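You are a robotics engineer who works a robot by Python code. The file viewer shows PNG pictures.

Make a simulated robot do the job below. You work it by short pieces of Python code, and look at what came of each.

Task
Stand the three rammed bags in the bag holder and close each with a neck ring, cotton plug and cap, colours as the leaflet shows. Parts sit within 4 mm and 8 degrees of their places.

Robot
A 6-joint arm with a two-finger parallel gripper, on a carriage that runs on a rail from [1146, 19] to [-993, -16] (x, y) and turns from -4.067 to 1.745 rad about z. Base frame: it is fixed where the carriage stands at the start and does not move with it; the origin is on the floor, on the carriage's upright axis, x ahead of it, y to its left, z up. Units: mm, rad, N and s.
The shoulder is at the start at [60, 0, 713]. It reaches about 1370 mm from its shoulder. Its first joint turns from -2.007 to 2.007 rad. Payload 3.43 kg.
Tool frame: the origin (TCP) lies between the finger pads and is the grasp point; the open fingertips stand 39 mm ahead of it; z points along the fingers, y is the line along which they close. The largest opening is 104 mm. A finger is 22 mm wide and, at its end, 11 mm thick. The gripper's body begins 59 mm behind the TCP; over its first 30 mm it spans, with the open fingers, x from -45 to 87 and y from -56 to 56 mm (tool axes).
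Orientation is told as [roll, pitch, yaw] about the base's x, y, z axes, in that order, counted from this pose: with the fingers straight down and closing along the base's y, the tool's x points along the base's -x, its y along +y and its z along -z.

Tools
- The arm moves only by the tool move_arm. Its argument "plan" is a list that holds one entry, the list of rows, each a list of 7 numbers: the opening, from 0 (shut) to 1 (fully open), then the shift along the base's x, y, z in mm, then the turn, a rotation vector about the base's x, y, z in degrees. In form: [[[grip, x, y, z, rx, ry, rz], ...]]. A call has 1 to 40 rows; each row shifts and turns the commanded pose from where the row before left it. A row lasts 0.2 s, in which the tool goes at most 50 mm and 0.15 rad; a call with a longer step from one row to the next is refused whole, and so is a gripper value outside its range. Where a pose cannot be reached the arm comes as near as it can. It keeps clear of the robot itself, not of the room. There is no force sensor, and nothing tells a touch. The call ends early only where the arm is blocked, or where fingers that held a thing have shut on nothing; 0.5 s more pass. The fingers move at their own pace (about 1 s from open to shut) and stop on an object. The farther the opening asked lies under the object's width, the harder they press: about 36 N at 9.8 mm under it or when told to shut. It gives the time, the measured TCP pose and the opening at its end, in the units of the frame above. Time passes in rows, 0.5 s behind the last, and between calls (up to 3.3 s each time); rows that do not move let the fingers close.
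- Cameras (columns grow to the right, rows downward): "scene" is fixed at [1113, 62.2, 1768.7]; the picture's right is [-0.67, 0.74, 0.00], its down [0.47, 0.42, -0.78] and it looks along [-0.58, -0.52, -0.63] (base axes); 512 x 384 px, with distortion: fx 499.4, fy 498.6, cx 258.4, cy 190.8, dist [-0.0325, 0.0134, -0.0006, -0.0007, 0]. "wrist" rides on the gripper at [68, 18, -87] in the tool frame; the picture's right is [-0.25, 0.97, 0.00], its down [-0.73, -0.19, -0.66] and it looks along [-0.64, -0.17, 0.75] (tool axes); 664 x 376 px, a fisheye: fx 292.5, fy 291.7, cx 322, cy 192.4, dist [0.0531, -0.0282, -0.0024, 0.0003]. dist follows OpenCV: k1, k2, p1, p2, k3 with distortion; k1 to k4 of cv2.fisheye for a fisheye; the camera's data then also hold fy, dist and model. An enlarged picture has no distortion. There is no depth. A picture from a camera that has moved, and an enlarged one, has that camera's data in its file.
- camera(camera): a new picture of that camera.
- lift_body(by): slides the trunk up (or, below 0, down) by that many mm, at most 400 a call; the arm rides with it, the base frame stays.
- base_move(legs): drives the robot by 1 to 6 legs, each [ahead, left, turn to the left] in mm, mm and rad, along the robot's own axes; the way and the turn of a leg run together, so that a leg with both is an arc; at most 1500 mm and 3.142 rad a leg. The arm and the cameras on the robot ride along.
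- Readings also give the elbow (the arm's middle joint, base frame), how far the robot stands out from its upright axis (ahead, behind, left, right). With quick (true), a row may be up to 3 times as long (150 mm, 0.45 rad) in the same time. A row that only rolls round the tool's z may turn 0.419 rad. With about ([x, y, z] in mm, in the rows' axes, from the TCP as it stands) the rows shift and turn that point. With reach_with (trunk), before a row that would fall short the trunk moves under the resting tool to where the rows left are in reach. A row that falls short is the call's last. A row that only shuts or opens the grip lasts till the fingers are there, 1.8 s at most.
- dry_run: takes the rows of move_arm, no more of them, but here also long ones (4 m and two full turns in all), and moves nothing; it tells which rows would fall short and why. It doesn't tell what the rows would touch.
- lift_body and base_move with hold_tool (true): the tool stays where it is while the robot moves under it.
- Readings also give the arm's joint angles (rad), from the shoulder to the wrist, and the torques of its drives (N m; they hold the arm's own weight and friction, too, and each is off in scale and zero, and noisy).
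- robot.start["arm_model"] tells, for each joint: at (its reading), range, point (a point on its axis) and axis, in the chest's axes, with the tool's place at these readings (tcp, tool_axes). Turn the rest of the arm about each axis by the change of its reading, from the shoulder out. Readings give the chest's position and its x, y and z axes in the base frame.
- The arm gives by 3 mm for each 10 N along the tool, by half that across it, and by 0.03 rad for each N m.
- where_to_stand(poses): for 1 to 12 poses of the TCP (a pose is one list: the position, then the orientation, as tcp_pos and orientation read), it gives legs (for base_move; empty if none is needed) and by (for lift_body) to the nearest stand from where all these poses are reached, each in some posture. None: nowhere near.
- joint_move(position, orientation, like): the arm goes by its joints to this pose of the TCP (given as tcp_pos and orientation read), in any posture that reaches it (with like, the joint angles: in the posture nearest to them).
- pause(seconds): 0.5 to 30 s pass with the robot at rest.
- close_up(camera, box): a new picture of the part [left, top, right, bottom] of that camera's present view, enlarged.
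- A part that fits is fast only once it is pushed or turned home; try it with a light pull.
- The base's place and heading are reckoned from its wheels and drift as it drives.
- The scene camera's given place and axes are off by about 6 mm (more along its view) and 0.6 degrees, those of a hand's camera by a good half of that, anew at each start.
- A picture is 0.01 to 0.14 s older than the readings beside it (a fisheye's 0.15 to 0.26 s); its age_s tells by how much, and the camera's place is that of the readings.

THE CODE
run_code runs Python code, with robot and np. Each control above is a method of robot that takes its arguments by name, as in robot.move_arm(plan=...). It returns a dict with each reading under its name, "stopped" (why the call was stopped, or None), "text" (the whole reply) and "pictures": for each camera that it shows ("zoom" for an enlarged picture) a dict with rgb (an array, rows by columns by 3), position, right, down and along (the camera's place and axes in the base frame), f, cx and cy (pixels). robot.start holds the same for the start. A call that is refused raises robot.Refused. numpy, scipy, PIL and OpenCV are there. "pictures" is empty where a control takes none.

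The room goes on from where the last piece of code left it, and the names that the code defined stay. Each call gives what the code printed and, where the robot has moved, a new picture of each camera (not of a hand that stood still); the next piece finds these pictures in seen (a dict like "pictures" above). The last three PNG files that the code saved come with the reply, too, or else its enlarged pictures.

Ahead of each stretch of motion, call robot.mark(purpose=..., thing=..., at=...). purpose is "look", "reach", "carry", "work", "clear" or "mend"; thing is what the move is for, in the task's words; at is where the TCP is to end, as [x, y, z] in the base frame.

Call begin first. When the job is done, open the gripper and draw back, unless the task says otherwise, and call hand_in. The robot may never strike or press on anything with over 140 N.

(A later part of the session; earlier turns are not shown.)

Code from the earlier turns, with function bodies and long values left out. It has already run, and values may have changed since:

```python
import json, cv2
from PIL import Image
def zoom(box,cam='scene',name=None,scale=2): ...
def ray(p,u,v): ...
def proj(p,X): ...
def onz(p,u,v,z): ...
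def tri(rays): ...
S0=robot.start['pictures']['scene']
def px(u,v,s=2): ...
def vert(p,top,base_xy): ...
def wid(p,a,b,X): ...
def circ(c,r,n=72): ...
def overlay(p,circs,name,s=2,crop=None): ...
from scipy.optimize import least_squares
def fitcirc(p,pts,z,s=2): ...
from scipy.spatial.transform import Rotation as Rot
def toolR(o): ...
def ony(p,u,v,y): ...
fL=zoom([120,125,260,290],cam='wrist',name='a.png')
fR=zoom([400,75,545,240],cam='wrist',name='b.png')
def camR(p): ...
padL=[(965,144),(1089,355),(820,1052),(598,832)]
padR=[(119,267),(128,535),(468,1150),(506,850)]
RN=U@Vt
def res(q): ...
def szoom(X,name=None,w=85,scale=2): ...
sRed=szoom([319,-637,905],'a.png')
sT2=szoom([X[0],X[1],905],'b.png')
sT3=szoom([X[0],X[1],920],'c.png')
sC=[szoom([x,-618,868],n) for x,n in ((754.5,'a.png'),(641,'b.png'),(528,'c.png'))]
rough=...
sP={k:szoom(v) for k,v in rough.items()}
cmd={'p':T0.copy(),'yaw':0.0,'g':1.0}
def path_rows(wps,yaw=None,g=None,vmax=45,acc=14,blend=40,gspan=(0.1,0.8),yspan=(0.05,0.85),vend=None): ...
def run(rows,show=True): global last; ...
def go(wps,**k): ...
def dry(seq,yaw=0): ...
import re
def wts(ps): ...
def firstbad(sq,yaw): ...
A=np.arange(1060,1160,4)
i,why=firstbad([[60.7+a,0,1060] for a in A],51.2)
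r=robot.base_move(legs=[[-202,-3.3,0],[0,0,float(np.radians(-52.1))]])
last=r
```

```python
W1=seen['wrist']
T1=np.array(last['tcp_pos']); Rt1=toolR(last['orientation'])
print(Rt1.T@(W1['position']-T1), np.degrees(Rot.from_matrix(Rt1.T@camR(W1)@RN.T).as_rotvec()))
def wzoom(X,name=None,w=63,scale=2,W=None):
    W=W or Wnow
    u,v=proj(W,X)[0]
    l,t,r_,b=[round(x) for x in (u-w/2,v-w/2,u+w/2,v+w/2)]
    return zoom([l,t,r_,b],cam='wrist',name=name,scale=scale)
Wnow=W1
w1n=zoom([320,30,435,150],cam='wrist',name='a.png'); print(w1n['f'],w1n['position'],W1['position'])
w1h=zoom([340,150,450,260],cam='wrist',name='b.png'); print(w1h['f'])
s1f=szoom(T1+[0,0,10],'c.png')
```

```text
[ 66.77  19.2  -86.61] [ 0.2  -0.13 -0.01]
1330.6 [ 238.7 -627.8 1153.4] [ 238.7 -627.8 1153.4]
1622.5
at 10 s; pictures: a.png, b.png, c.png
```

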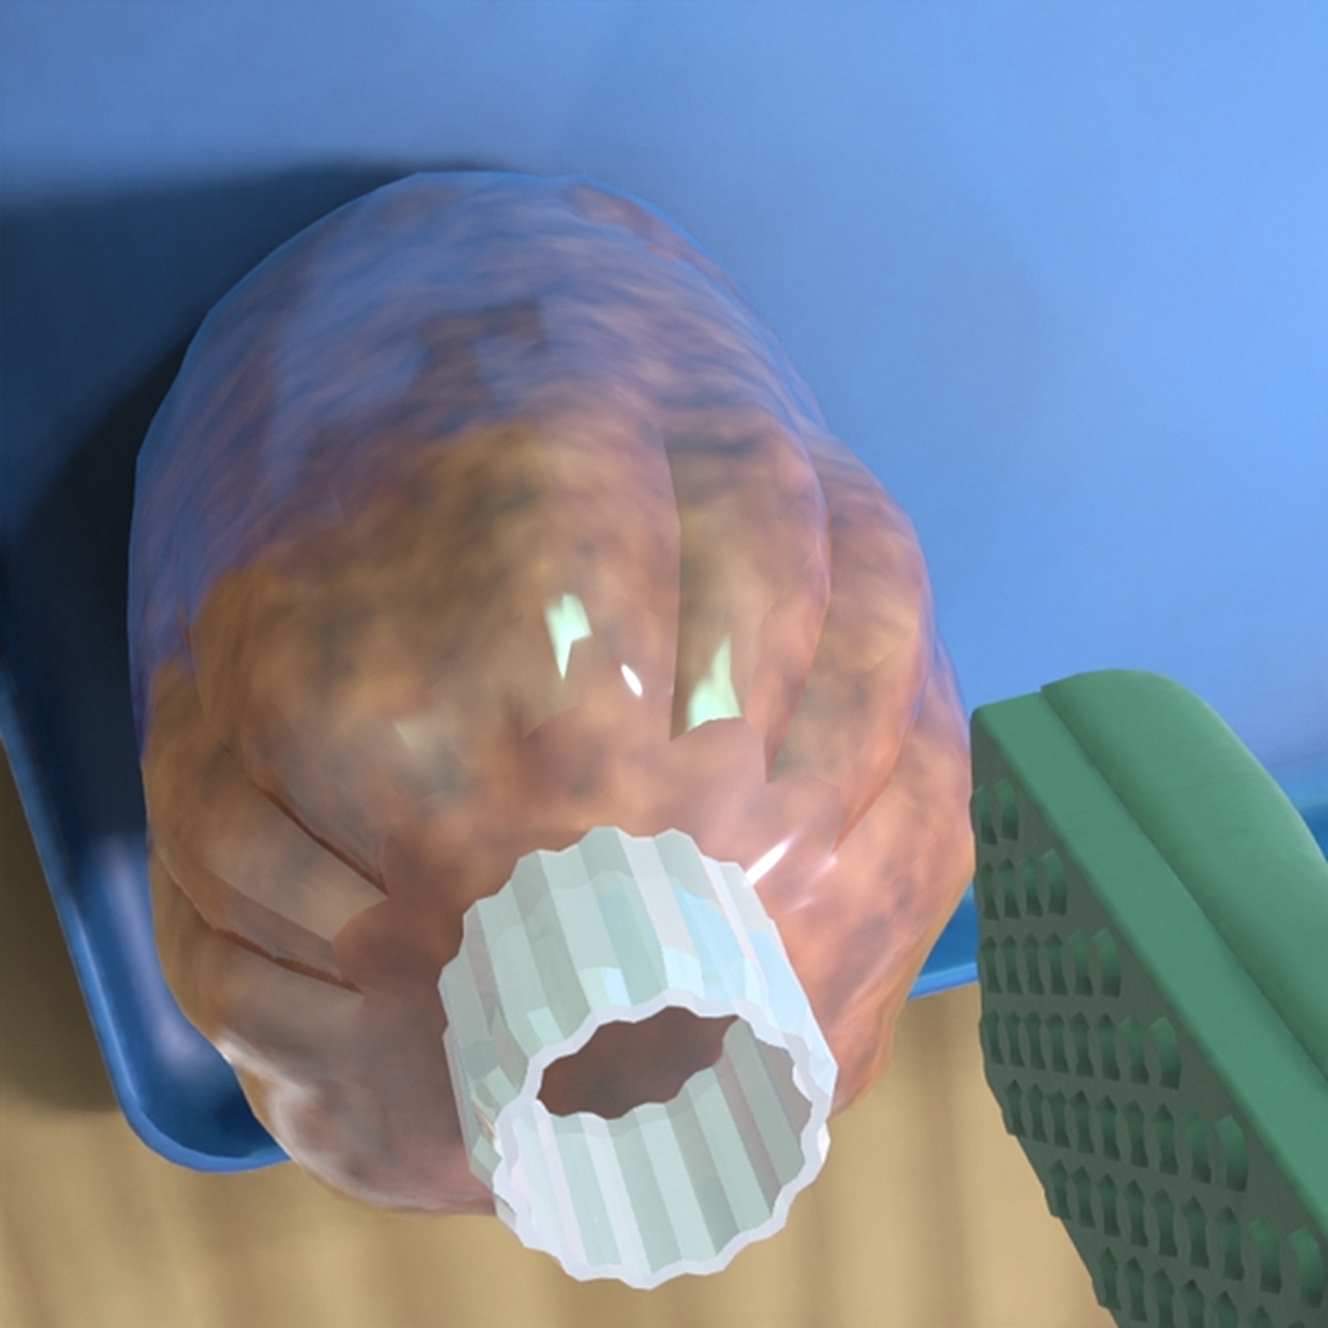

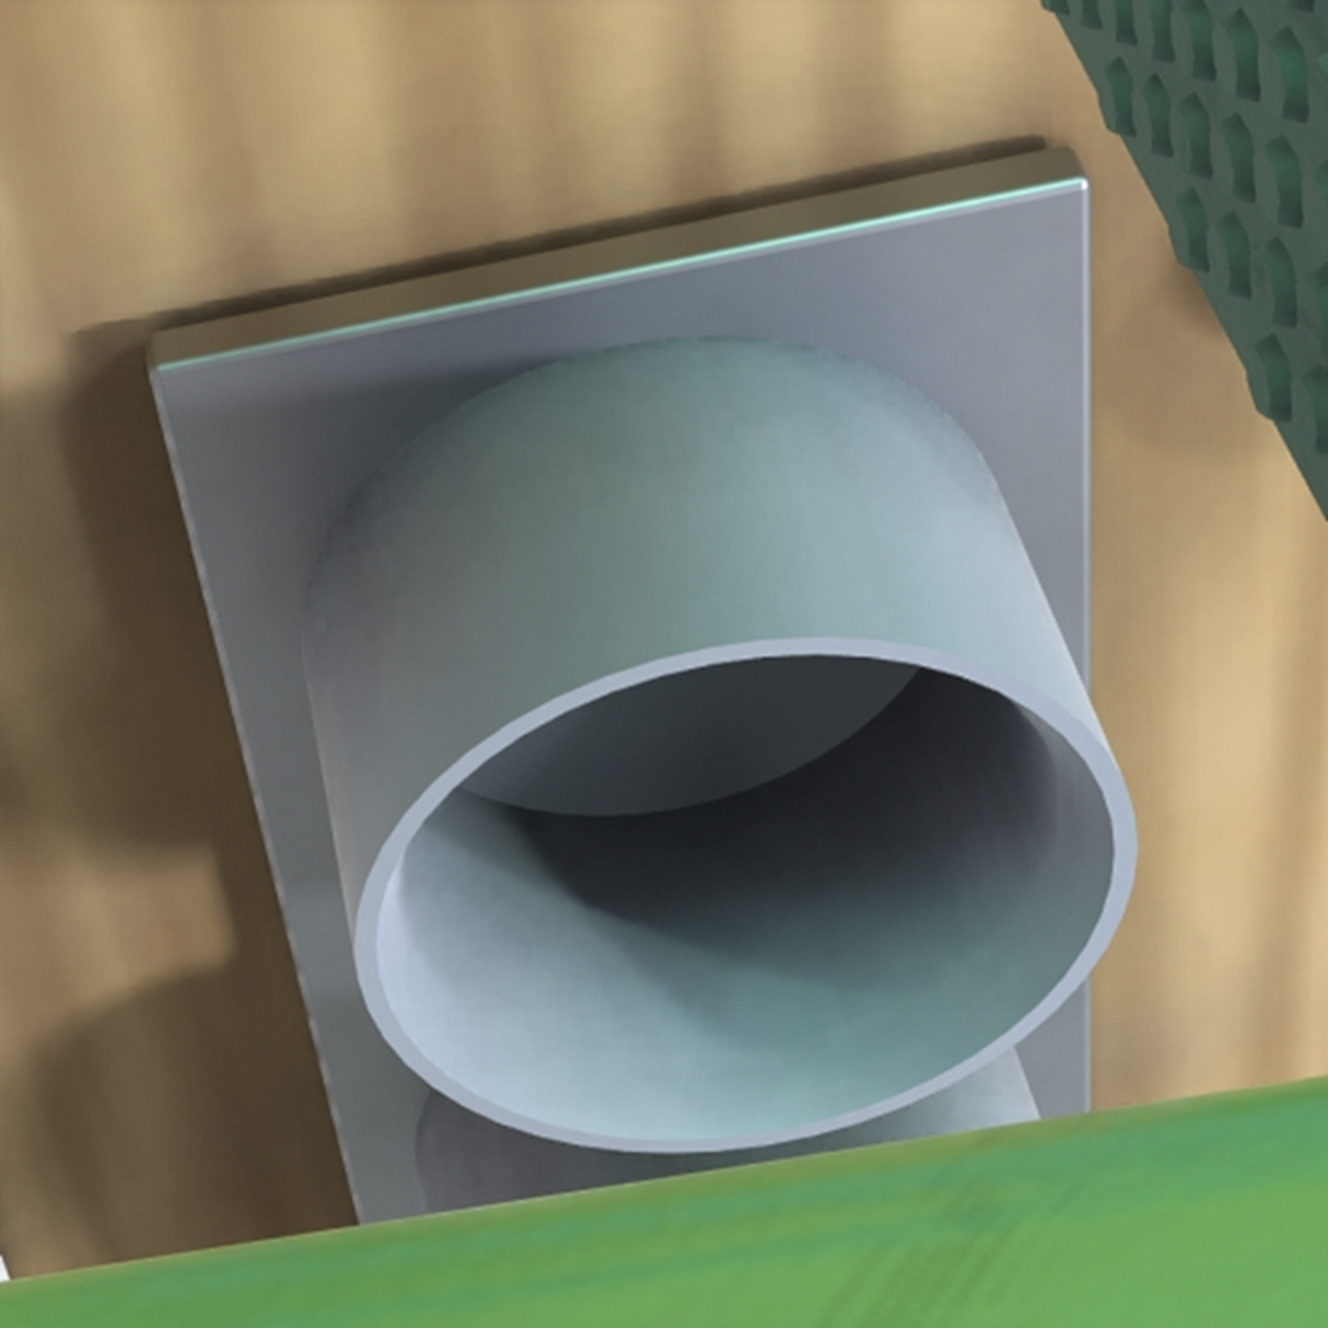

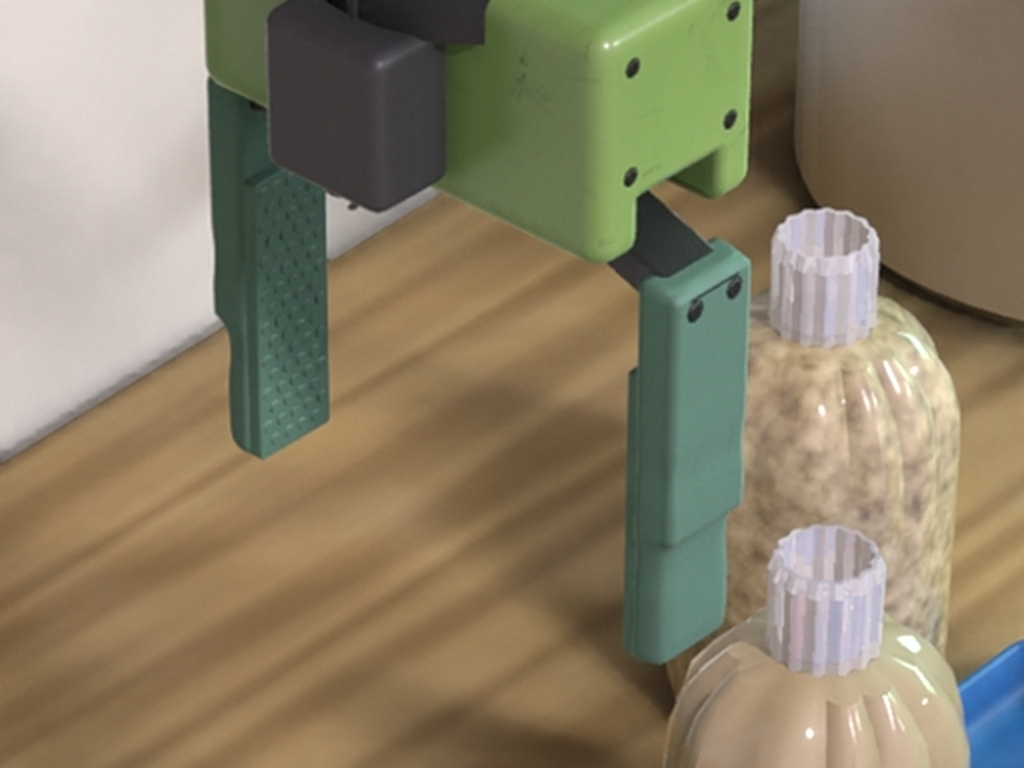

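```python
w1r1=wzoom(rough['R1']-[0,0,10],'a.png',scale=1)
w1r2=wzoom(rough['R2']-[0,0,10],'b.png',w=45,scale=1)
w1p1=wzoom(rough['P1']-[0,0,10],'c.png',w=45,scale=1)
print([p['f'] for p in (w1r1,w1r2,w1p1)])
```

```text
[1828.1, 1559.5, 2477.0]
at 10 s; pictures: a.png, b.png, c.png
```

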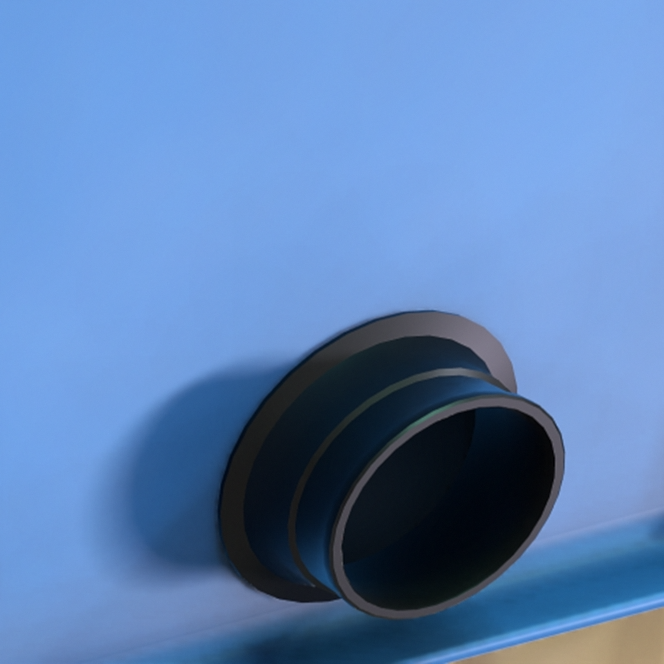

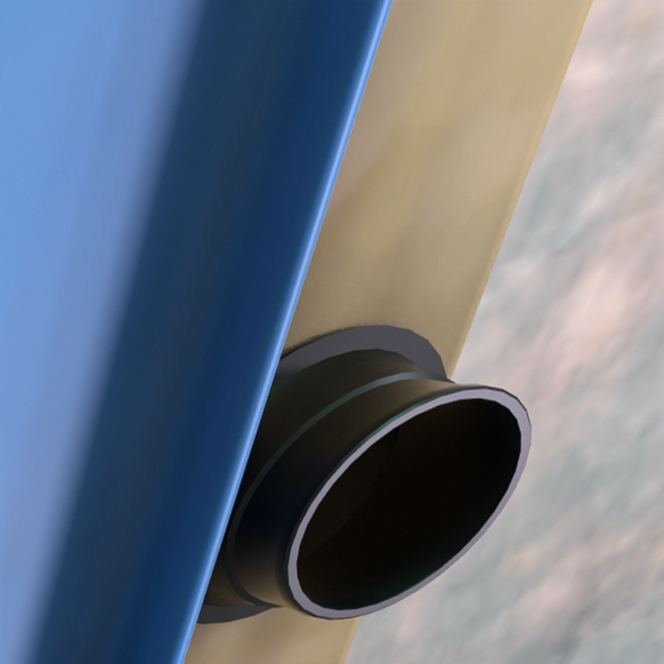

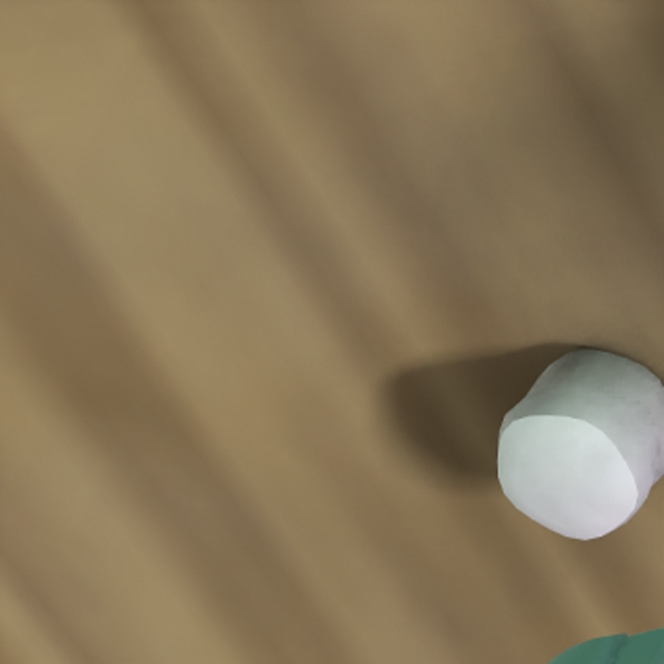

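```python
cNom=np.array([68.,18,-87])
def orth(M):
    U,_,Vt=np.linalg.svd(M); return U@Vt
RNom=RN.copy()
PAR={};PRI={};OBS={};VIEW={}
def par(n,v,s=1e3): PAR[n]=float(v); PRI[n]=(float(v),s)
for i in range(3):
    par(f'sp{i}',0,9); par(f'sr{i}',0,.7); par(f'wp{i}',0,4); par(f'wr{i}',0,.35)
class Tr(dict):
    def __init__(s,d): dict.__init__(s,d); s.used=set()
    def __getitem__(s,k): s.used.add(k); return dict.__getitem__(s,k)
def rv(P,n): return cv2.Rodrigues(np.radians(v3(P,n)))[0]
def v3(P,n): return np.array([P[n+'0'],P[n+'1'],P[n+'2']])
def addview(v,r,W):
    Ra=toolR(r['orientation']); Rb=orth(camR(W))@RNom.T
    Ta=np.array(r['tcp_pos']); Tb=W['position']-Rb@cNom
    VIEW[v]=dict(T=(Ta+Tb)/2,R=orth(Ra+Rb),Ta=Ta,Tb=Tb,Ra=Ra,Rb=Rb,cmd=cmd['p'].copy(),yaw=cmd['yaw'],w=r['gripper_width'],q=r['joint angles'])
    for i in range(3): par(f'{v}p{i}',0,.7); par(f'{v}r{i}',0,.12)
def tool(P,v): return VIEW[v]['T']+v3(P,v+'p'), rv(P,v+'r')@VIEW[v]['R']
RS=orth(camR(S0))
def cam(P,v):
    if v is None: return S0['position']+v3(P,'sp'), rv(P,'sr')@RS
    c=cNom+v3(P,'wp'); Rc=rv(P,'wr')@RNom
    if v=='tool': return c,Rc
    T,R=tool(P,v); return T+R@c,R@Rc
def cal(p,v=None):
    c,R=cam(PAR,v); q=dict(p); q.update(position=c,right=R[:,0],down=R[:,1],along=R[:,2]); return q
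def dirs(p,pts):
    pts=np.array(pts,float); return np.c_[(pts[:,0]-p['cx'])/p['f'],(pts[:,1]-p['cy'])/p['f'],np.ones(len(pts))]
def obs_pts(name,p,v,pts,fX,sig=0.7):
    D=dirs(p,pts); f=p['f']
    def fn(P):
        c,R=cam(P,v); Y=(np.atleast_2d(fX(P))-c)@R
        return ((Y[:,:2]/Y[:,2:]-D[:,:2])*f/sig).ravel()
    OBS[name]=fn
def obs_circ(name,p,v,pts,fC,sig=0.15):
    D=dirs(p,pts); wgt=1/sig*min(1,np.sqrt(8/len(pts)))
    def fn(P):
        c,R=cam(P,v); x,y,z,r=fC(P); d=D@R.T
        X=c+d*((z-c[2])/d[:,2])[:,None]
        return (np.hypot(X[:,0]-x,X[:,1]-y)-r)*wgt
    OBS[name]=fn
def solve(it=6,show=()):
    global COV,NAMES
    NAMES=list(PAR); ix={n:i for i,n in enumerate(NAMES)}
    dep={}
    for k,fn in OBS.items():
        t=Tr(PAR); fn(t); dep[k]=list(t.used)
    for _ in range(it):
        H=np.diag([1/PRI[n][1]**2 for n in NAMES]); g=np.array([(PAR[n]-PRI[n][0])/PRI[n][1]**2 for n in NAMES])
        for k,fn in OBS.items():
            r0=fn(PAR); J=[]
            for n in dep[k]:
                PAR[n]+=1e-4; J.append((fn(PAR)-r0)/1e-4); PAR[n]-=1e-4
            J=np.array(J); I=[ix[n] for n in dep[k]]
            H[np.ix_(I,I)]+=J@J.T; g[I]+=J@r0
        d=-np.linalg.solve(H,g)
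        for n,x in zip(NAMES,d): PAR[n]+=x
        if np.abs(d).max()<1e-3: break
    COV=np.linalg.inv(H)
    bad={k:round(float(np.sqrt(np.mean(fn(PAR)**2))),1) for k,fn in OBS.items()}
    print('large rms:',{k:v for k,v in bad.items() if v>1.3})
    for s in show:
        print('  '.join(f'{n}={PAR[n]:.2f}({np.sqrt(COV[ix[n],ix[n]]):.2f})' for n in NAMES if re.fullmatch(s,n)))
def est(f):
    y=np.atleast_1d(f(PAR)); t=Tr(PAR); f(t); I=[NAMES.index(n) for n in t.used]; J=[]
    for i in I:
        n=NAMES[i]; PAR[n]+=1e-4; J.append((np.atleast_1d(f(PAR))-y)/1e-4); PAR[n]-=1e-4
    J=np.array(J); return y,np.sqrt(np.diag(J.T@COV[np.ix_(I,I)]@J))
from scipy.ndimage import map_coordinates, gaussian_filter
def refine(p,c,r,rng=2.5,pol=0,mask=None,n=90,its=3,thr=3):
    """edge points near a horizontal circle; pol=+1: brighter outside"""
    im=np.stack([gaussian_filter(p['rgb'][...,k].astype(float),0.7) for k in range(3)],-1); Hh,Ww=im.shape[:2]
    c=np.array(c,float)
    for it in range(its):
        q=proj(p,circ(c,r,n)); t=np.roll(q,-1,0)-np.roll(q,1,0); nn=np.c_[t[:,1],-t[:,0]]; nn/=np.linalg.norm(nn,axis=1)[:,None]
        if ((q-q.mean(0))*nn).sum()<0: nn=-nn
        s=np.arange(-rng-.5,rng+.51,.25); pts=[]
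        for i in range(n):
            if not(4<q[i,0]<Ww-4 and 4<q[i,1]<Hh-4) or (mask and not mask(q[i,0],q[i,1],360*i/n)): continue
            L=q[i]+s[:,None]*nn[i]
            pr=np.stack([map_coordinates(im[...,k],[L[:,1],L[:,0]],order=1) for k in range(3)],1)
            G=pr[4:]-pr[:-4]; g=np.linalg.norm(G,axis=1) if pol==0 else pol*G.sum(1)/1.7
            j=g.argmax()
            if 0<j<len(g)-1 and g[j]>thr:
                pts.append(q[i]+(s[j+2]+.25*.5*(g[j-1]-g[j+1])/(g[j-1]-2*g[j]+g[j+1]-1e-9))*nn[i])
        pts=np.array(pts); X=np.array([onz(p,u,v,c[2]) for u,v in pts])[:,:2]
        o=least_squares(lambda k:np.linalg.norm(X-k[:2],axis=1)-k[2],[c[0],c[1],r],loss='soft_l1',f_scale=.1)
        c[:2]=o.x[:2]; r=o.x[2]
    ok=np.abs(o.fun)<max(0.15,3*1.48*np.median(np.abs(o.fun)))
    return pts[ok],c,r
def P2(pts,s=2): return [px(u,v,s) for u,v in pts]
def auto(name,p,v,pts,z,fC,s=2,sig=.15,**k):
    q=cal(p,v); (x,y,r),_=fitcirc(q,pts,z,s); e,c,r=refine(q,[x,y,z],r,**k)
    obs_circ(name,p,v,e,fC,sig); print(name,len(e),c,round(r,2)); return c,r
# pads
par('padw',10.5,1);par('padt',39,.4);par('padb',-28,5);par('padh',52,.3)
def padX(P,s): return np.array([[P['padw'],s*P['padh'],P['padt']],[-P['padw'],s*P['padh'],P['padt']],[-P['padw'],s*P['padh'],P['padb']],[P['padw'],s*P['padh'],P['padb']]])
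obs_pts('padL',fL,'tool',P2(padL),lambda P:padX(P,-1),2); obs_pts('padR',fR,'tool',P2(padR),lambda P:padX(P,1),2.5)
cmd['p']=T1.copy(); cmd['yaw']=np.degrees(last['orientation'][2])
addview('v1',last,W1)
def t2w(P,v,X): T,R=tool(P,v); return T+np.atleast_2d(X)@R.T
obs_pts('s1f',s1f,None,P2([(330,420),(262,458),(257,187),(623,648),(629,374)]),lambda P:t2w(P,'v1',np.r_[padX(P,-1)[:3],padX(P,1)[1:3]]),1.2)
par('zt',833,30);par('plate',8,3);par('cuph',63,10);par('cupr',46,5);par('tray',3,3);par('ringh',25,5);par('ringr',16.5,3);par('bagh',141,10);par('neckr',12,3)
for k,x in (('H1',755),('H2',641),('H3',528)): par(k+'x',x);par(k+'y',-618)
for k,v in rough.items(): par(k+'x',v[0]);par(k+'y',v[1])
for k,v in (('BR',(319,-637)),('B2',(192,-646)),('B3',(79,-742))): par(k+'x',v[0]);par(k+'y',v[1])
def C(k,zs,r): return lambda P:(P[k+'x'],P[k+'y'],sum(P[z] if isinstance(z,str) else z for z in zs),P[r])
auto('sH1',sC[0],None,[(233,330),(520,98),(735,255),(430,490),(640,425),(330,163)],896,C('H1',['zt','cuph'],'cupr'),rng=2)
auto('sH2',sC[1],None,[(258,320),(520,120),(730,275),(460,470),(640,416),(350,168)],896,C('H2',['zt','cuph'],'cupr'),rng=2)
auto('sH3',sC[2],None,[(281,305),(515,135),(725,280),(480,451),(640,408),(370,173)],896,C('H3',['zt','cuph'],'cupr'),rng=2)
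auto('w1H3',w1h,'v1',[(354,950),(820,637),(1138,845),(680,1153),(560,697),(1010,1047)],896,C('H3',['zt','cuph'],'cupr'))
obs_circ('sH3b',sC[2],None,P2([(340,572),(420,616),(510,631),(620,611),(700,552)]),C('H3',['zt','plate'],'cupr'),.4)
obs_circ('sH2b',sC[1],None,P2([(320,566),(400,632),(500,649),(620,623),(720,541)]),C('H2',['zt','plate'],'cupr'),.4)
obs_circ('sH1b',sC[0],None,P2([(320,603),(400,654),(490,668),(620,638),(730,537)]),C('H1',['zt','plate'],'cupr'),.4)
par('c3x',472);par('c3y',-562)
fc3=lambda P:np.array([[P['c3x'],P['c3y'],P['zt']+P['plate']],[P['c3x'],P['c3y'],P['zt']]])
obs_pts('sc3',sC[2],None,P2([(892,457),(892,483)]),fc3,1); obs_pts('wc3',w1h,'v1',P2([(1088,182),(1073,146)]),fc3,1.5)
auto('w1R1',w1r1,'v1',[(329,550),(500,392),(565,460),(395,620),(400,432),(500,577)],861,C('R1',['zt','tray','ringh'],'ringr'),s=1,pol=1,mask=lambda u,v,a:u+v>945 or u>520)
auto('w1R2',w1r2,'v1',[(283,570),(475,383),(532,430),(335,620),(370,432),(470,555)],858,C('R2',['zt','ringh'],'ringr'),s=1,pol=1,mask=lambda u,v,a:u+v>915 or u>460)
def mos(pts,col,row): return [((u+.5)/3-.5-128*col+192,(v+.5)/3-.5-128*row+128) for u,v in pts]
obs_circ('sR1',sP['R1'],None,mos([(84,188),(193,106),(309,190),(197,271)],0,0),C('R1',['zt','tray','ringh'],'ringr'),.25)
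obs_circ('sR2',sP['R2'],None,mos([(453,192),(565,109),(686,198),(570,283)],1,0),C('R2',['zt','ringh'],'ringr'),.25)
obs_circ('sR3',sP['R3'],None,mos([(856,188),(955,124),(1061,194),(960,259)],2,0),C('R3',['zt','tray','ringh'],'ringr'),.25)
obs_circ('w1BR',w1n,'v1',P2([(494,1178),(500,1118),(531,1062),(597,1015),(672,990),(745,995),(800,1035),(833,1095),(831,1143),(795,1208),(724,1262),(650,1289),(573,1276),(515,1232)]),C('BR',['zt','tray','bagh'],'neckr'),.3)
obs_circ('sBR',sRed,None,P2([(460,134),(518,96),(577,134),(518,170)]),C('BR',['zt','tray','bagh'],'neckr'),.4)
obs_circ('sB2',sT2,None,P2([(458,143),(513,110),(569,145),(513,177)]),C('B2',['zt','tray','bagh'],'neckr'),.4)
obs_circ('sB3',sT3,None,P2([(473,208),(524,179),(576,210),(524,237)]),C('B3',['zt','bagh'],'neckr'),.4)
solve(show=['s[pr]\d','w[pr]\d','v1.*','pad.','zt|plate|cup.|tray|ring.|bagh|neckr','H\d.','B..','R\d.'])
```

```text
code24:129: SyntaxWarning: invalid escape sequence '\d'
  solve(show=['s[pr]\d','w[pr]\d','v1.*','pad.','zt|plate|cup.|tray|ring.|bagh|neckr','H\d.','B..','R\d.'])
code24:129: SyntaxWarning: invalid escape sequence '\d'
  solve(show=['s[pr]\d','w[pr]\d','v1.*','pad.','zt|plate|cup.|tray|ring.|bagh|neckr','H\d.','B..','R\d.'])
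code24:129: SyntaxWarning: invalid escape sequence '\d'
  solve(show=['s[pr]\d','w[pr]\d','v1.*','pad.','zt|plate|cup.|tray|ring.|bagh|neckr','H\d.','B..','R\d.'])
code24:129: SyntaxWarning: invalid escape sequence '\d'
  solve(show=['s[pr]\d','w[pr]\d','v1.*','pad.','zt|plate|cup.|tray|ring.|bagh|neckr','H\d.','B..','R\d.'])
sH1 85 [ 755.2  -618.33  896.  ] 45.89
sH2 82 [ 641.67 -617.98  896.  ] 45.99
sH3 80 [ 528.   -617.91  896.  ] 46.02
w1H3 87 [ 544.39 -601.43  896.  ] 44.99
w1R1 38 [ 375.41 -462.59  861.  ] 16.22
w1R2 52 [ 358.72 -370.47  858.  ] 16.18
large rms: {'padL': 105.9, 'padR': 104.8, 's1f': 78.9, 'sH1': 42.9, 'sH2': 50.4, 'sH3': 42.1, 'w1H3': 18.7, 'sH3b': 39.4, 'sH2b': 55.7, 'sH1b': 44.9, 'sc3': 269.3, 'wc3': 58.2, 'w1R1': 41.0, 'w1R2': 39.2, 'sR1': 101.3, 'sR2': 138.6, 'sR3': 176.1, 'w1BR': 23.0, 'sBR': 62.4, 'sB2': 117.3, 'sB3': 148.7}
sp0=-769.72(1.06)  sr0=7.77(0.22)  sp1=-581.43(1.22)  sr1=-17.81(0.17)  sp2=-578.28(1.40)  sr2=20.07(0.15)
wp0=-64.34(0.24)  wr0=3.96(0.15)  wp1=-9.11(0.20)  wr1=8.78(0.18)  wp2=93.22(0.48)  wr2=4.04(0.14)
v1p0=4.66(0.70)  v1r0=-0.58(0.11)  v1p1=3.52(0.70)  v1r1=0.78(0.11)  v1p2=3.42(0.70)  v1r2=-0.99(0.12)
padw=1.20(0.04)  padt=36.72(0.40)  padb=21.05(0.42)  padh=9.47(0.12)
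zt=982.31(0.83)  plate=4.87(0.11)  cuph=28.60(0.32)  cupr=12.85(2.81)  tray=-15.05(1.53)  ringh=58.01(1.43)  ringr=10.08(2.74)  bagh=57.10(1.57)  neckr=11.31(2.99)
H1x=390.23(2.72)  H1y=-597.82(1.61)  H2x=375.01(2.81)  H2y=-598.57(1.53)  H3x=368.93(2.87)  H3y=-628.84(1.02)
BRx=340.29(2.83)  BRy=-628.46(2.02)  B2x=325.71(3.56)  B2y=-594.64(18.66)  B3x=327.98(4.46)  B3y=-582.93(24.91)
R1x=342.14(2.56)  R1y=-616.47(2.64)  R2x=338.15(2.95)  R2y=-615.79(3.13)  R3x=324.72(2.73)  R3y=-572.81(9.86)
at 10 s; pictures: none, as the robot has not moved
```

```python
for n in PAR: PAR[n]=PRI[n][0]
for k,fn in OBS.items(): print(k,fn(PAR)[:10])
```

```text
padL [ 1.41  4.59  2.25  7.35 -1.38 16.81 -5.27 12.48]
padR [15.54  1.09 14.46  1.06 25.58 12.1  30.78  6.34]
s1f [17.61 20.03 18.31 20.24 18.21 23.95 14.42 20.01 14.69 22.74]
sH1 [ 0.42  0.07  0.41 -0.01  0.35  0.33 -0.03 -0.05  0.21  0.19]
sH2 [1.44 1.32 1.45 1.3  1.83 1.36 1.39 1.3  1.73 1.78]
sH3 [0.18 0.19 0.13 0.11 0.39 0.18 0.2  0.49 0.33 0.49]
w1H3 [35.18 36.8  38.18 39.41 40.5  41.81 42.58 43.54 44.04 44.52]
sH3b [-2.43 -4.88 -3.46 -0.58 -0.97]
sH2b [-3.39 -2.51 -3.05 -2.68 -3.1 ]
sH1b [-1.8  -3.32 -3.55 -3.25 -6.58]
sc3 [-0.61  1.48 -0.3   1.57]
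wc3 [-54.66 -33.81 -55.65 -34.56]
w1R1 [88.84 89.08 89.58 89.82 89.88 89.78 89.78 89.3  88.77 88.33]
w1R2 [67.7  69.02 69.83 70.66 71.5  72.1  72.51 72.96 73.08 73.29]
sR1 [-0.37  0.99 -1.59  3.07]
sR2 [-2.25 -0.21  0.06  2.86]
sR3 [-0.91  2.08 -0.54  3.12]
w1BR [35.61 26.51 23.57 30.01 41.4  54.6  67.1  78.15 82.9  85.06]
sBR [2.04 4.79 2.55 3.35]
sB2 [10.08  1.93 -4.74  8.93]
sB3 [ 3.98 -0.76  2.77 10.84]
at 10 s; pictures: none, as the robot has not moved
```

```python
import warnings; warnings.filterwarnings('ignore')
MODE={'alg':False}
def mkcirc(D,v,fC,wgt):
    def fn(P):
        c,R=cam(P,v); x,y,z,r=fC(P); d=D@R.T
        X=(c+d*((z-c[2])/d[:,2])[:,None])[:,:2]
        if MODE['alg']:
            m=X.mean(0); Y=X-m; k=np.linalg.lstsq(np.c_[2*Y,np.ones(len(Y))],(Y*Y).sum(1),rcond=None)[0]
            n=Y-k[:2]; n/=np.linalg.norm(n,axis=1)[:,None]
            return (((X-[x,y])*n).sum(1)-r)*wgt
        return (np.hypot(X[:,0]-x,X[:,1]-y)-r)*wgt
    return fn
def obs_circ(name,p,v,pts,fC,sig=0.15):
    OBS[name]=mkcirc(dirs(p,pts),v,fC,1/sig*min(1,np.sqrt(8/len(pts))))
for k,fn in list(OBS.items()):
    cl=dict(zip(fn.__code__.co_freevars,[c.cell_contents for c in fn.__closure__]))
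    if 'fC' in cl: OBS[k]=mkcirc(cl['D'],cl['v'],cl['fC'],cl['wgt'])
_solve=solve
def solve(show=()):
    import io,contextlib
    MODE['alg']=True
    with contextlib.redirect_stdout(io.StringIO()): _solve(2)
    MODE['alg']=False; _solve(4,show)
ALL=['s[pr].','w[pr].','pad.','zt|plate|cup.|tray|ring.|bagh|neckr','H..','B..','R..']
solve(show=ALL+['v1.*'])
```

```text
large rms: {'sH3b': 1.4, 'sH1b': 1.4, 'sBR': 1.4, 'sB3': 1.5}
sp0=-5.20(4.69)  sr0=0.41(0.09)  sp1=-13.50(4.34)  sr1=-0.63(0.09)  sp2=-0.94(3.76)  sr2=-0.87(0.18)
wp0=2.61(0.38)  wr0=-0.13(0.11)  wp1=3.20(0.35)  wr1=-0.32(0.11)  wp2=-6.79(0.78)  wr2=-0.04(0.12)
padw=10.44(0.12)  padt=39.08(0.40)  padb=-29.01(0.57)  padh=52.02(0.24)
zt=848.52(1.32)  plate=7.56(0.45)  cuph=60.01(0.50)  cupr=44.47(0.21)  tray=3.94(0.21)  ringh=22.01(0.56)  ringr=15.97(0.09)  bagh=136.93(0.81)  neckr=12.38(0.10)
H1x=758.52(2.27)  H1y=-603.31(1.57)  H2x=648.45(1.79)  H2y=-600.37(1.28)  H3x=538.66(1.35)  H3y=-597.71(1.03)
BRx=338.87(0.76)  BRy=-610.43(0.74)  B2x=220.40(0.94)  B2y=-616.91(0.87)  B3x=110.10(1.42)  B3y=-704.44(1.12)
R1x=371.70(0.99)  R1y=-461.99(1.17)  R2x=355.64(1.14)  R2y=-370.83(1.52)  R3x=176.12(1.16)  R3y=-508.53(1.10)
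v1p0=0.03(0.70)  v1r0=-0.06(0.10)  v1p1=0.08(0.70)  v1r1=-0.02(0.10)  v1p2=-0.00(0.70)  v1r2=0.05(0.12)
at 10 s; pictures: none, as the robot has not moved
```

```python
def xy(k): return np.array([PAR[k+'x'],PAR[k+'y']])
nv=[1]
def newview():
    global Wnow,V
    nv[0]+=1; V=f'v{nv[0]}'; Wnow=last['pictures'].get('wrist') or robot.camera(camera='wrist')['pictures']['wrist']
    addview(V,last,Wnow); return V
def wz(X,name=None,half=25,scale=1):
    """wrist enlargement around world point X, about +-half mm"""
    q=cal(Wnow,V); u,v=proj(q,X)[0]; w=max(40,2*half/np.linalg.norm(np.array(X)-q['position'])*292.5)
    return zoom([round(x) for x in (u-w/2,v-w/2,u+w/2,v+w/2)],cam='wrist',name=name,scale=scale)
def sz(X,name=None,w=85,scale=2):
    u,v=proj(cal(S0),X)[0]; h=w*3/4
    return zoom([round(u-w/2),round(v-h/2),round(u+w/2),round(v+h/2)],name=name,scale=scale)
b=xy('BR'); zg=PAR['zt']+PAR['tray']+108
robot.mark(purpose='reach',thing='red rammed bag',at=[*map(float,b),zg])
go([[*b,1050],[*b,zg]],yaw=0,blend=25,acc=11)
newview()
w2n=wz([*b,989],'a.png',half=30,scale=2); s2f=sz([*b,955],'b.png')
```

```text
7 rows; cmd [ 338.87 -610.43  960.46] 0.0 | tcp [338.8, -609.8, 961.8] [0.0, 0.005, 0.002] w 103.9 stop None tq [-2.85, -47.56, -2.32, -6.13, 0.43, 1.14, -0.92]
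at 12 s; pictures: scene, wrist, a.png, b.png
```

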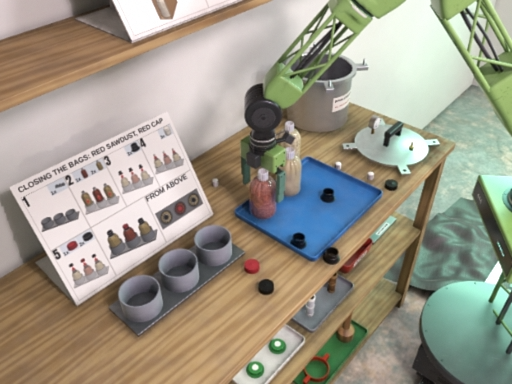

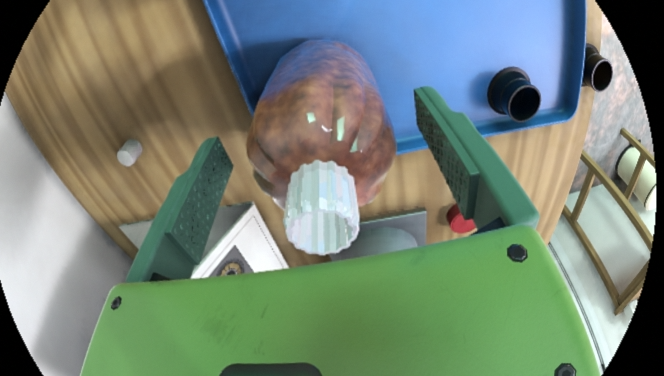

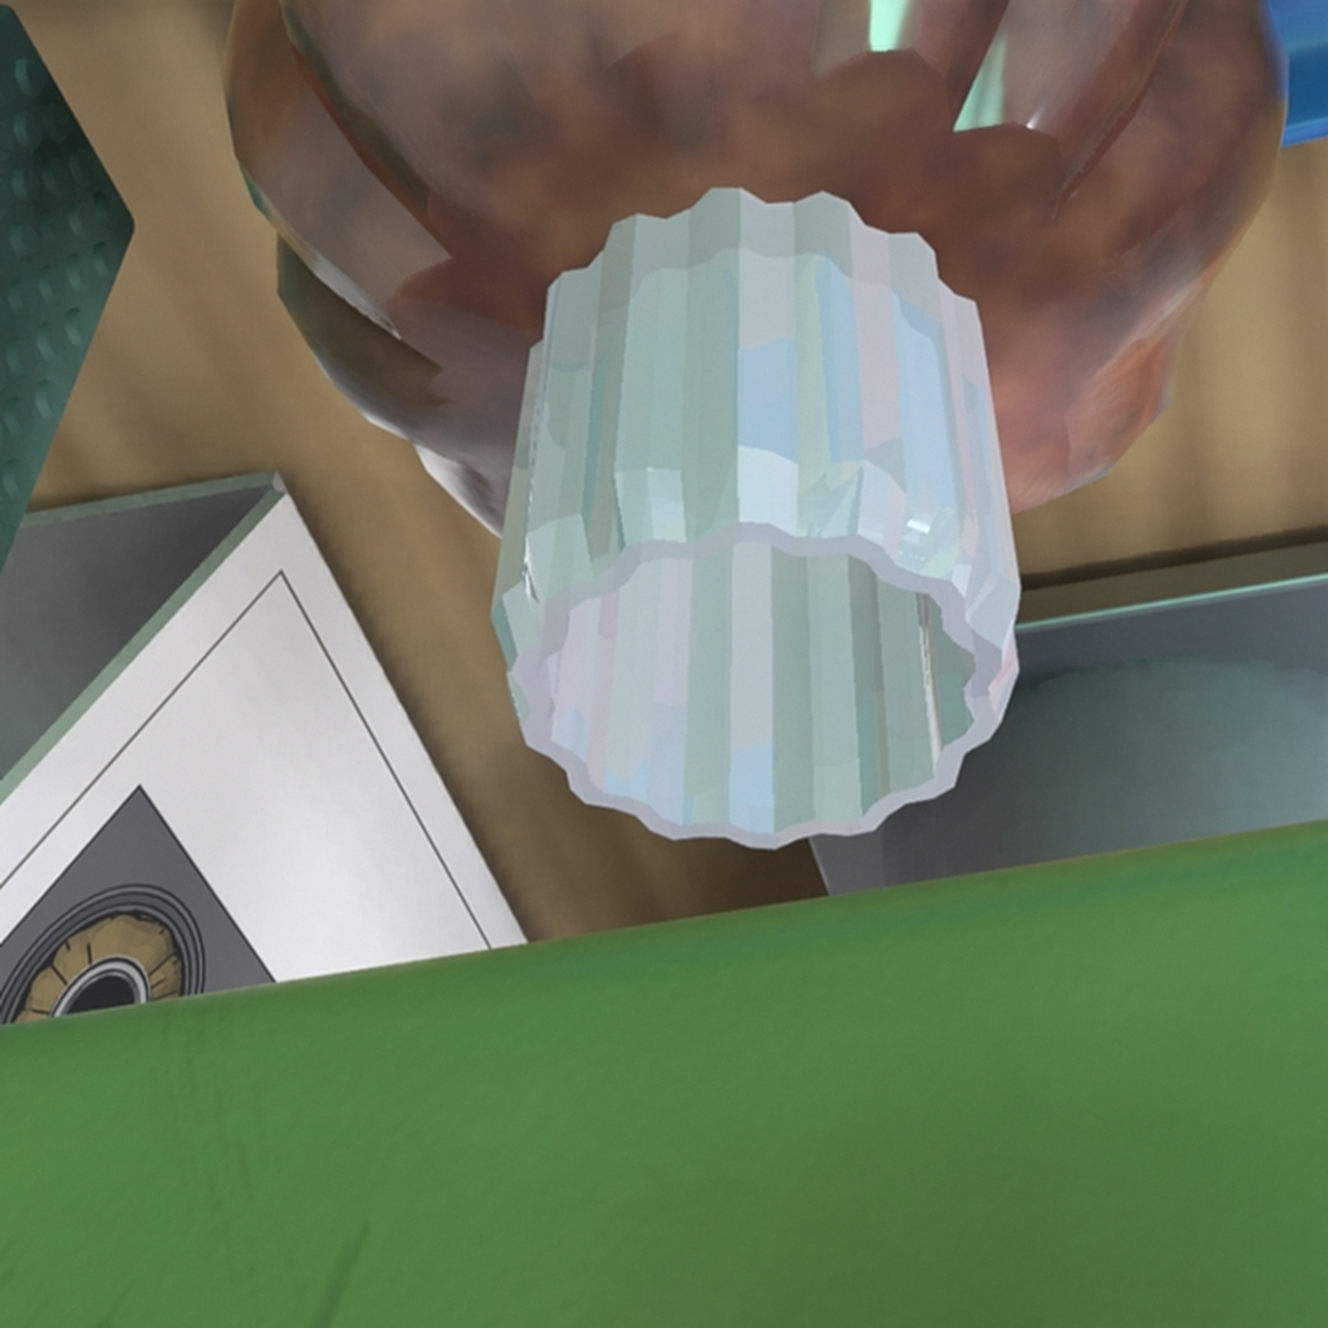

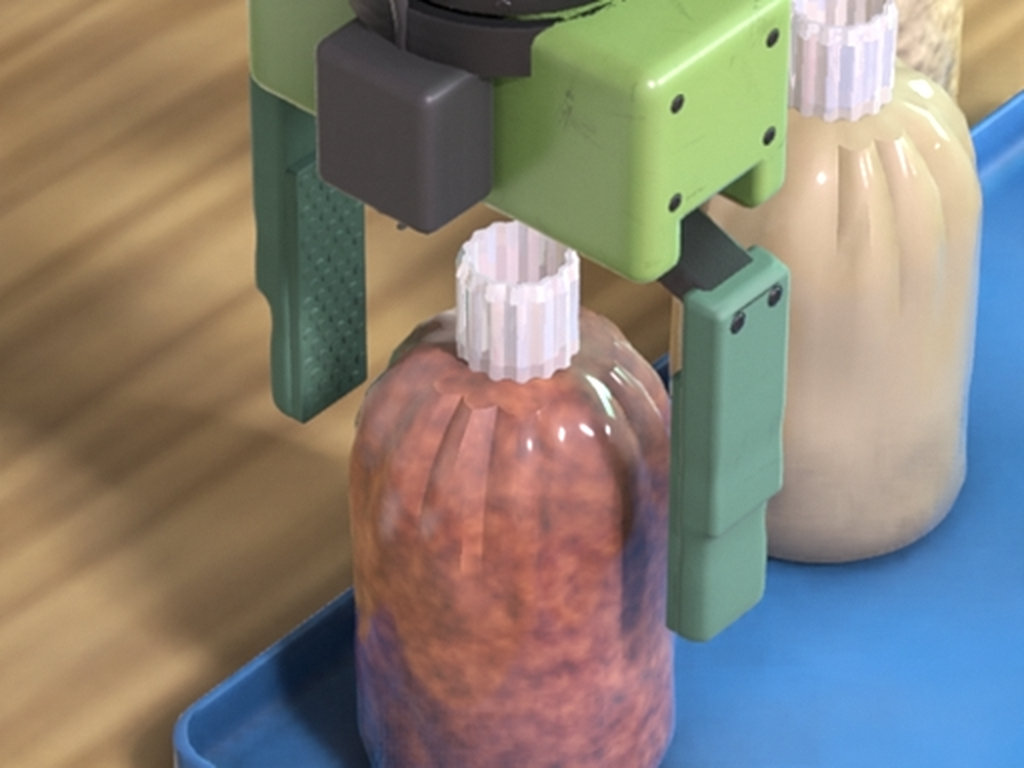

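```python
obs_circ('w2BR',w2n,'v2',P2([(526,743),(513,680),(543,612),(620,548),(750,522),(858,535),(950,578),(1000,650),(1006,708),(952,790),(874,831),(776,849),(676,838),(585,803)]),C('BR',['zt','tray','bagh'],'neckr'),.3)
obs_pts('s2f',s2f,None,P2([(367,383),(303,423),(296,175),(667,626),(672,376)]),lambda P:t2w(P,'v2',np.r_[padX(P,-1)[:3],padX(P,1)[1:3]]),1.2)
def track(name,p,v,fC,sig=.15,rng=5,**k):
    x,y,z,r=fC(PAR); q=cal(p,v)
    e,c,r2=refine(q,[x,y,z],r,rng=rng,its=2,**k); e,c,r2=refine(q,c,r2,rng=2,its=2,**k)
    obs_circ(name,p,v,e,fC,sig); print(name,len(e),'shift',c[:2]-[x,y],'dr',round(r2-r,2))
    im=p.setdefault('dbg',p['rgb'].copy())
    for u,v_ in e: cv2.circle(im,(int(u*16),int(v_*16)),12,(255,0,0),-1,cv2.LINE_AA,4)
    return c
def far(p,v,X,span=100):
    c,_=cam(PAR,v); a0=np.degrees(np.arctan2(X[1]-c[1],X[0]-c[0]))
    return lambda u,v_,a: abs((a-a0+180)%360-180)<span
def near(p,v,X,span=80):
    f=far(p,v,X,180-span); return lambda u,v_,a: not f(u,v_,a)
w2r1=wz([*xy('R1'),868],half=30)
track('w2R1',w2r1,'v2',C('R1',['zt','tray','ringh'],'ringr'),rng=9,pol=1,mask=far(w2r1,'v2',xy('R1'),88))
solve(show=ALL+['v2.*'])
def intool(P,v,X): T,R=tool(P,v); return R.T@(np.array(X)-T)
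print('neck in tool',est(lambda P:intool(P,'v2',C('BR',['zt','tray','bagh'],'neckr')(P)[:3])))
print({k:VIEW['v2'][k] for k in ('Ta','Tb','cmd')})
Image.fromarray(w2r1['dbg']).save('a.png')
```

```text
w2R1 13 shift [4.59 6.15] dr -1.79
large rms: {'sH3b': 1.4, 'sR1': 1.9, 'sR2': 1.5, 'sR3': 1.9, 'sBR': 1.6, 'sB2': 1.4, 'sB3': 1.7, 'w2R1': 4.5}
sp0=-11.40(4.03)  sr0=0.45(0.08)  sp1=-17.43(3.65)  sr1=-0.69(0.09)  sp2=-4.72(3.49)  sr2=-0.84(0.15)
wp0=2.44(0.35)  wr0=-0.08(0.10)  wp1=3.31(0.31)  wr1=-0.35(0.11)  wp2=-6.50(0.71)  wr2=0.02(0.11)
padw=10.38(0.11)  padt=39.06(0.40)  padb=-28.96(0.54)  padh=51.90(0.21)
zt=850.59(0.97)  plate=7.58(0.44)  cuph=59.72(0.48)  cupr=44.11(0.18)  tray=3.87(0.21)  ringh=21.95(0.54)  ringr=15.54(0.08)  bagh=136.28(0.75)  neckr=12.18(0.08)
H1x=756.10(1.85)  H1y=-602.00(1.25)  H2x=646.89(1.44)  H2y=-599.06(0.99)  H3x=538.01(1.04)  H3y=-596.42(0.76)
BRx=340.00(0.54)  BRy=-608.88(0.52)  B2x=222.70(0.77)  B2y=-615.22(0.68)  B3x=113.61(1.26)  B3y=-701.88(0.96)
R1x=372.27(0.72)  R1y=-461.61(0.88)  R2x=356.20(0.85)  R2y=-371.33(1.19)  R3x=178.42(0.97)  R3y=-507.94(0.86)
v2p0=-1.49(0.52)  v2r0=0.11(0.08)  v2p1=-1.80(0.51)  v2r1=-0.12(0.10)  v2p2=-0.49(0.55)  v2r2=-0.08(0.10)
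neck in tool (array([ -1.9 ,   2.47, -29.63]), array([0.24, 0.18, 0.54]))
{'Ta': array([ 338.8, -609.8,  961.8]), 'Tb': array([ 340.27, -609.19,  961.42]), 'cmd': array([ 338.87, -610.43,  960.46])}
at 12 s; pictures: a.png
```

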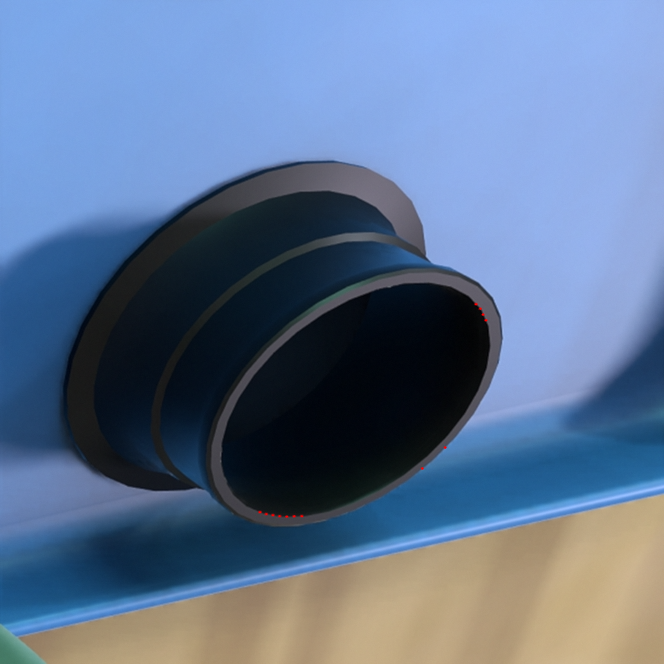

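```python
par('ringi',14.3,2); par('ringb',21.5,3)
def dbg(p,e):
    im=p['rgb'].copy()
    for u,v_ in e: cv2.circle(im,(int(u*16),int(v_*16)),12,(255,0,0),-1,cv2.LINE_AA,4)
    p['dbg']=im
def auto(name,p,v,pts,fC,s=1,sig=.15,**k):
    z=fC(PAR)[2]
    q=cal(p,v); (x,y,r),_=fitcirc(q,pts,z,s); e,c,r=refine(q,[x,y,z],r,**k)
    obs_circ(name,p,v,e,fC,sig); print(name,len(e),c,round(r,2),'pred',np.array(fC(PAR))); dbg(p,e); return c,r
auto('w2R1',w2r1,'v2',[(221,455),(420,283),(490,335),(290,517),(300,330),(420,457)],C('R1',['zt','tray','ringh'],'ringi'),pol=1)
auto('w1R1',w1r1,'v1',[(342,550),(495,406),(553,457),(400,609),(400,446),(500,562)],C('R1',['zt','tray','ringh'],'ringi'),pol=1)
auto('w1R2',w1r2,'v1',[(297,565),(475,398),(521,435),(340,610),(370,447),(470,542)],C('R2',['zt','ringh'],'ringi'),pol=1)
solve(show=ALL+['v[12].*'])
print('neck in tool',est(lambda P:intool(P,'v2',C('BR',['zt','tray','bagh'],'neckr')(P)[:3])))
Image.fromarray(np.hstack([p['dbg'] for p in (w2r1,w1r1,w1r2)])).save('a.png')
```

```text
w2R1 89 [ 373.33 -460.51  876.41] 14.3 pred [ 372.27 -461.61  876.41   14.3 ]
w1R1 89 [ 372.39 -461.53  876.41] 14.25 pred [ 372.27 -461.61  876.41   14.3 ]
w1R2 90 [ 356.25 -371.16  872.54] 14.22 pred [ 356.2  -371.33  872.54   14.3 ]
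large rms: {'sH3b': 1.4, 'sBR': 1.6, 'sB2': 1.5, 'sB3': 1.8}
sp0=-5.21(4.06)  sr0=0.44(0.08)  sp1=-13.97(3.66)  sr1=-0.62(0.09)  sp2=-1.00(3.49)  sr2=-0.89(0.15)
wp0=2.66(0.35)  wr0=-0.12(0.10)  wp1=3.25(0.31)  wr1=-0.38(0.11)  wp2=-6.76(0.71)  wr2=-0.01(0.11)
padw=10.41(0.11)  padt=39.08(0.40)  padb=-29.10(0.54)  padh=52.04(0.21)
zt=850.12(0.97)  plate=7.52(0.44)  cuph=59.87(0.48)  cupr=44.38(0.18)  tray=3.88(0.21)  ringh=22.30(0.54)  ringr=15.99(0.10)  bagh=136.67(0.75)  neckr=12.23(0.08)  ringi=14.31(0.07)  ringb=21.50(3.00)
H1x=758.87(1.86)  H1y=-601.76(1.25)  H2x=649.02(1.44)  H2y=-598.80(0.99)  H3x=539.46(1.05)  H3y=-596.13(0.76)
BRx=340.10(0.54)  BRy=-608.72(0.52)  B2x=221.82(0.77)  B2y=-615.23(0.68)  B3x=111.81(1.28)  B3y=-702.46(0.96)
R1x=373.02(0.72)  R1y=-460.44(0.87)  R2x=357.00(0.85)  R2y=-369.47(1.19)  R3x=177.90(0.97)  R3y=-506.84(0.86)
v1p0=1.34(0.52)  v1r0=-0.04(0.08)  v1p1=1.77(0.52)  v1r1=0.03(0.09)  v1p2=0.85(0.55)  v1r2=0.05(0.10)  v2p0=-1.31(0.52)  v2r0=0.01(0.08)  v2p1=-1.68(0.51)  v2r1=-0.11(0.10)  v2p2=-0.86(0.55)  v2r2=0.01(0.10)
neck in tool (array([ -1.82,   2.46, -29.92]), array([0.24, 0.18, 0.54]))
at 12 s; pictures: a.png
```

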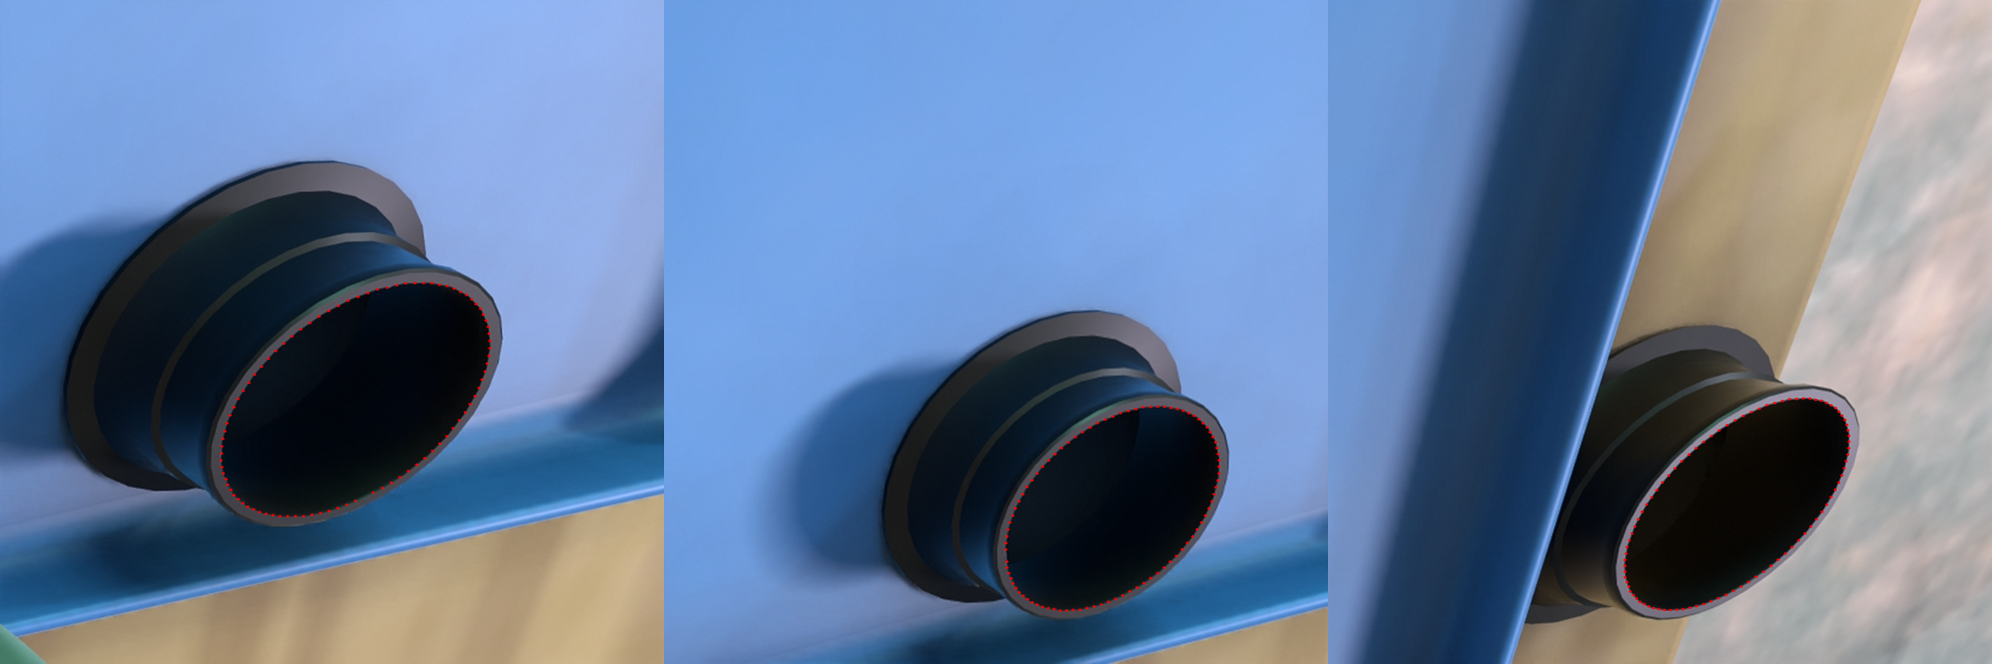

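```python
print(last['robot x, y, heading'],last['joint angles'])
run([[0.57,1.8,2.4,0,0,0,0],[0.57,0,0,0,0,0,0]])
print(last['robot x, y, heading'],last['joint angles'])
newview()
w3n=wz([*xy('BR'),990],'a.png',half=20,scale=1); w3f=zoom([215,40,455,270],cam='wrist',name='b.png'); s3f=sz([*b,955],'c.png')
w3r1=wz([*xy('R1'),868],half=30)
```

```text
[-204.9, -3.2, -0.914] [-0.084, 0.611, 0.0, 1.864, -0.005, 0.668, -0.829]
2 rows; cmd [ 340.67 -608.03  960.46] 0.0 | tcp [341.9, -607.1, 960.4] [0.0, 0.005, 0.002] w 72.1 stop None tq [-3.18, -47.09, -0.03, -7.83, 0.48, 0.95, -1.17]
[-204.9, -3.2, -0.914] [-0.087, 0.611, 0.0, 1.868, -0.003, 0.667, -0.826]
at 13 s; pictures: scene, wrist, a.png, b.png, c.png
```

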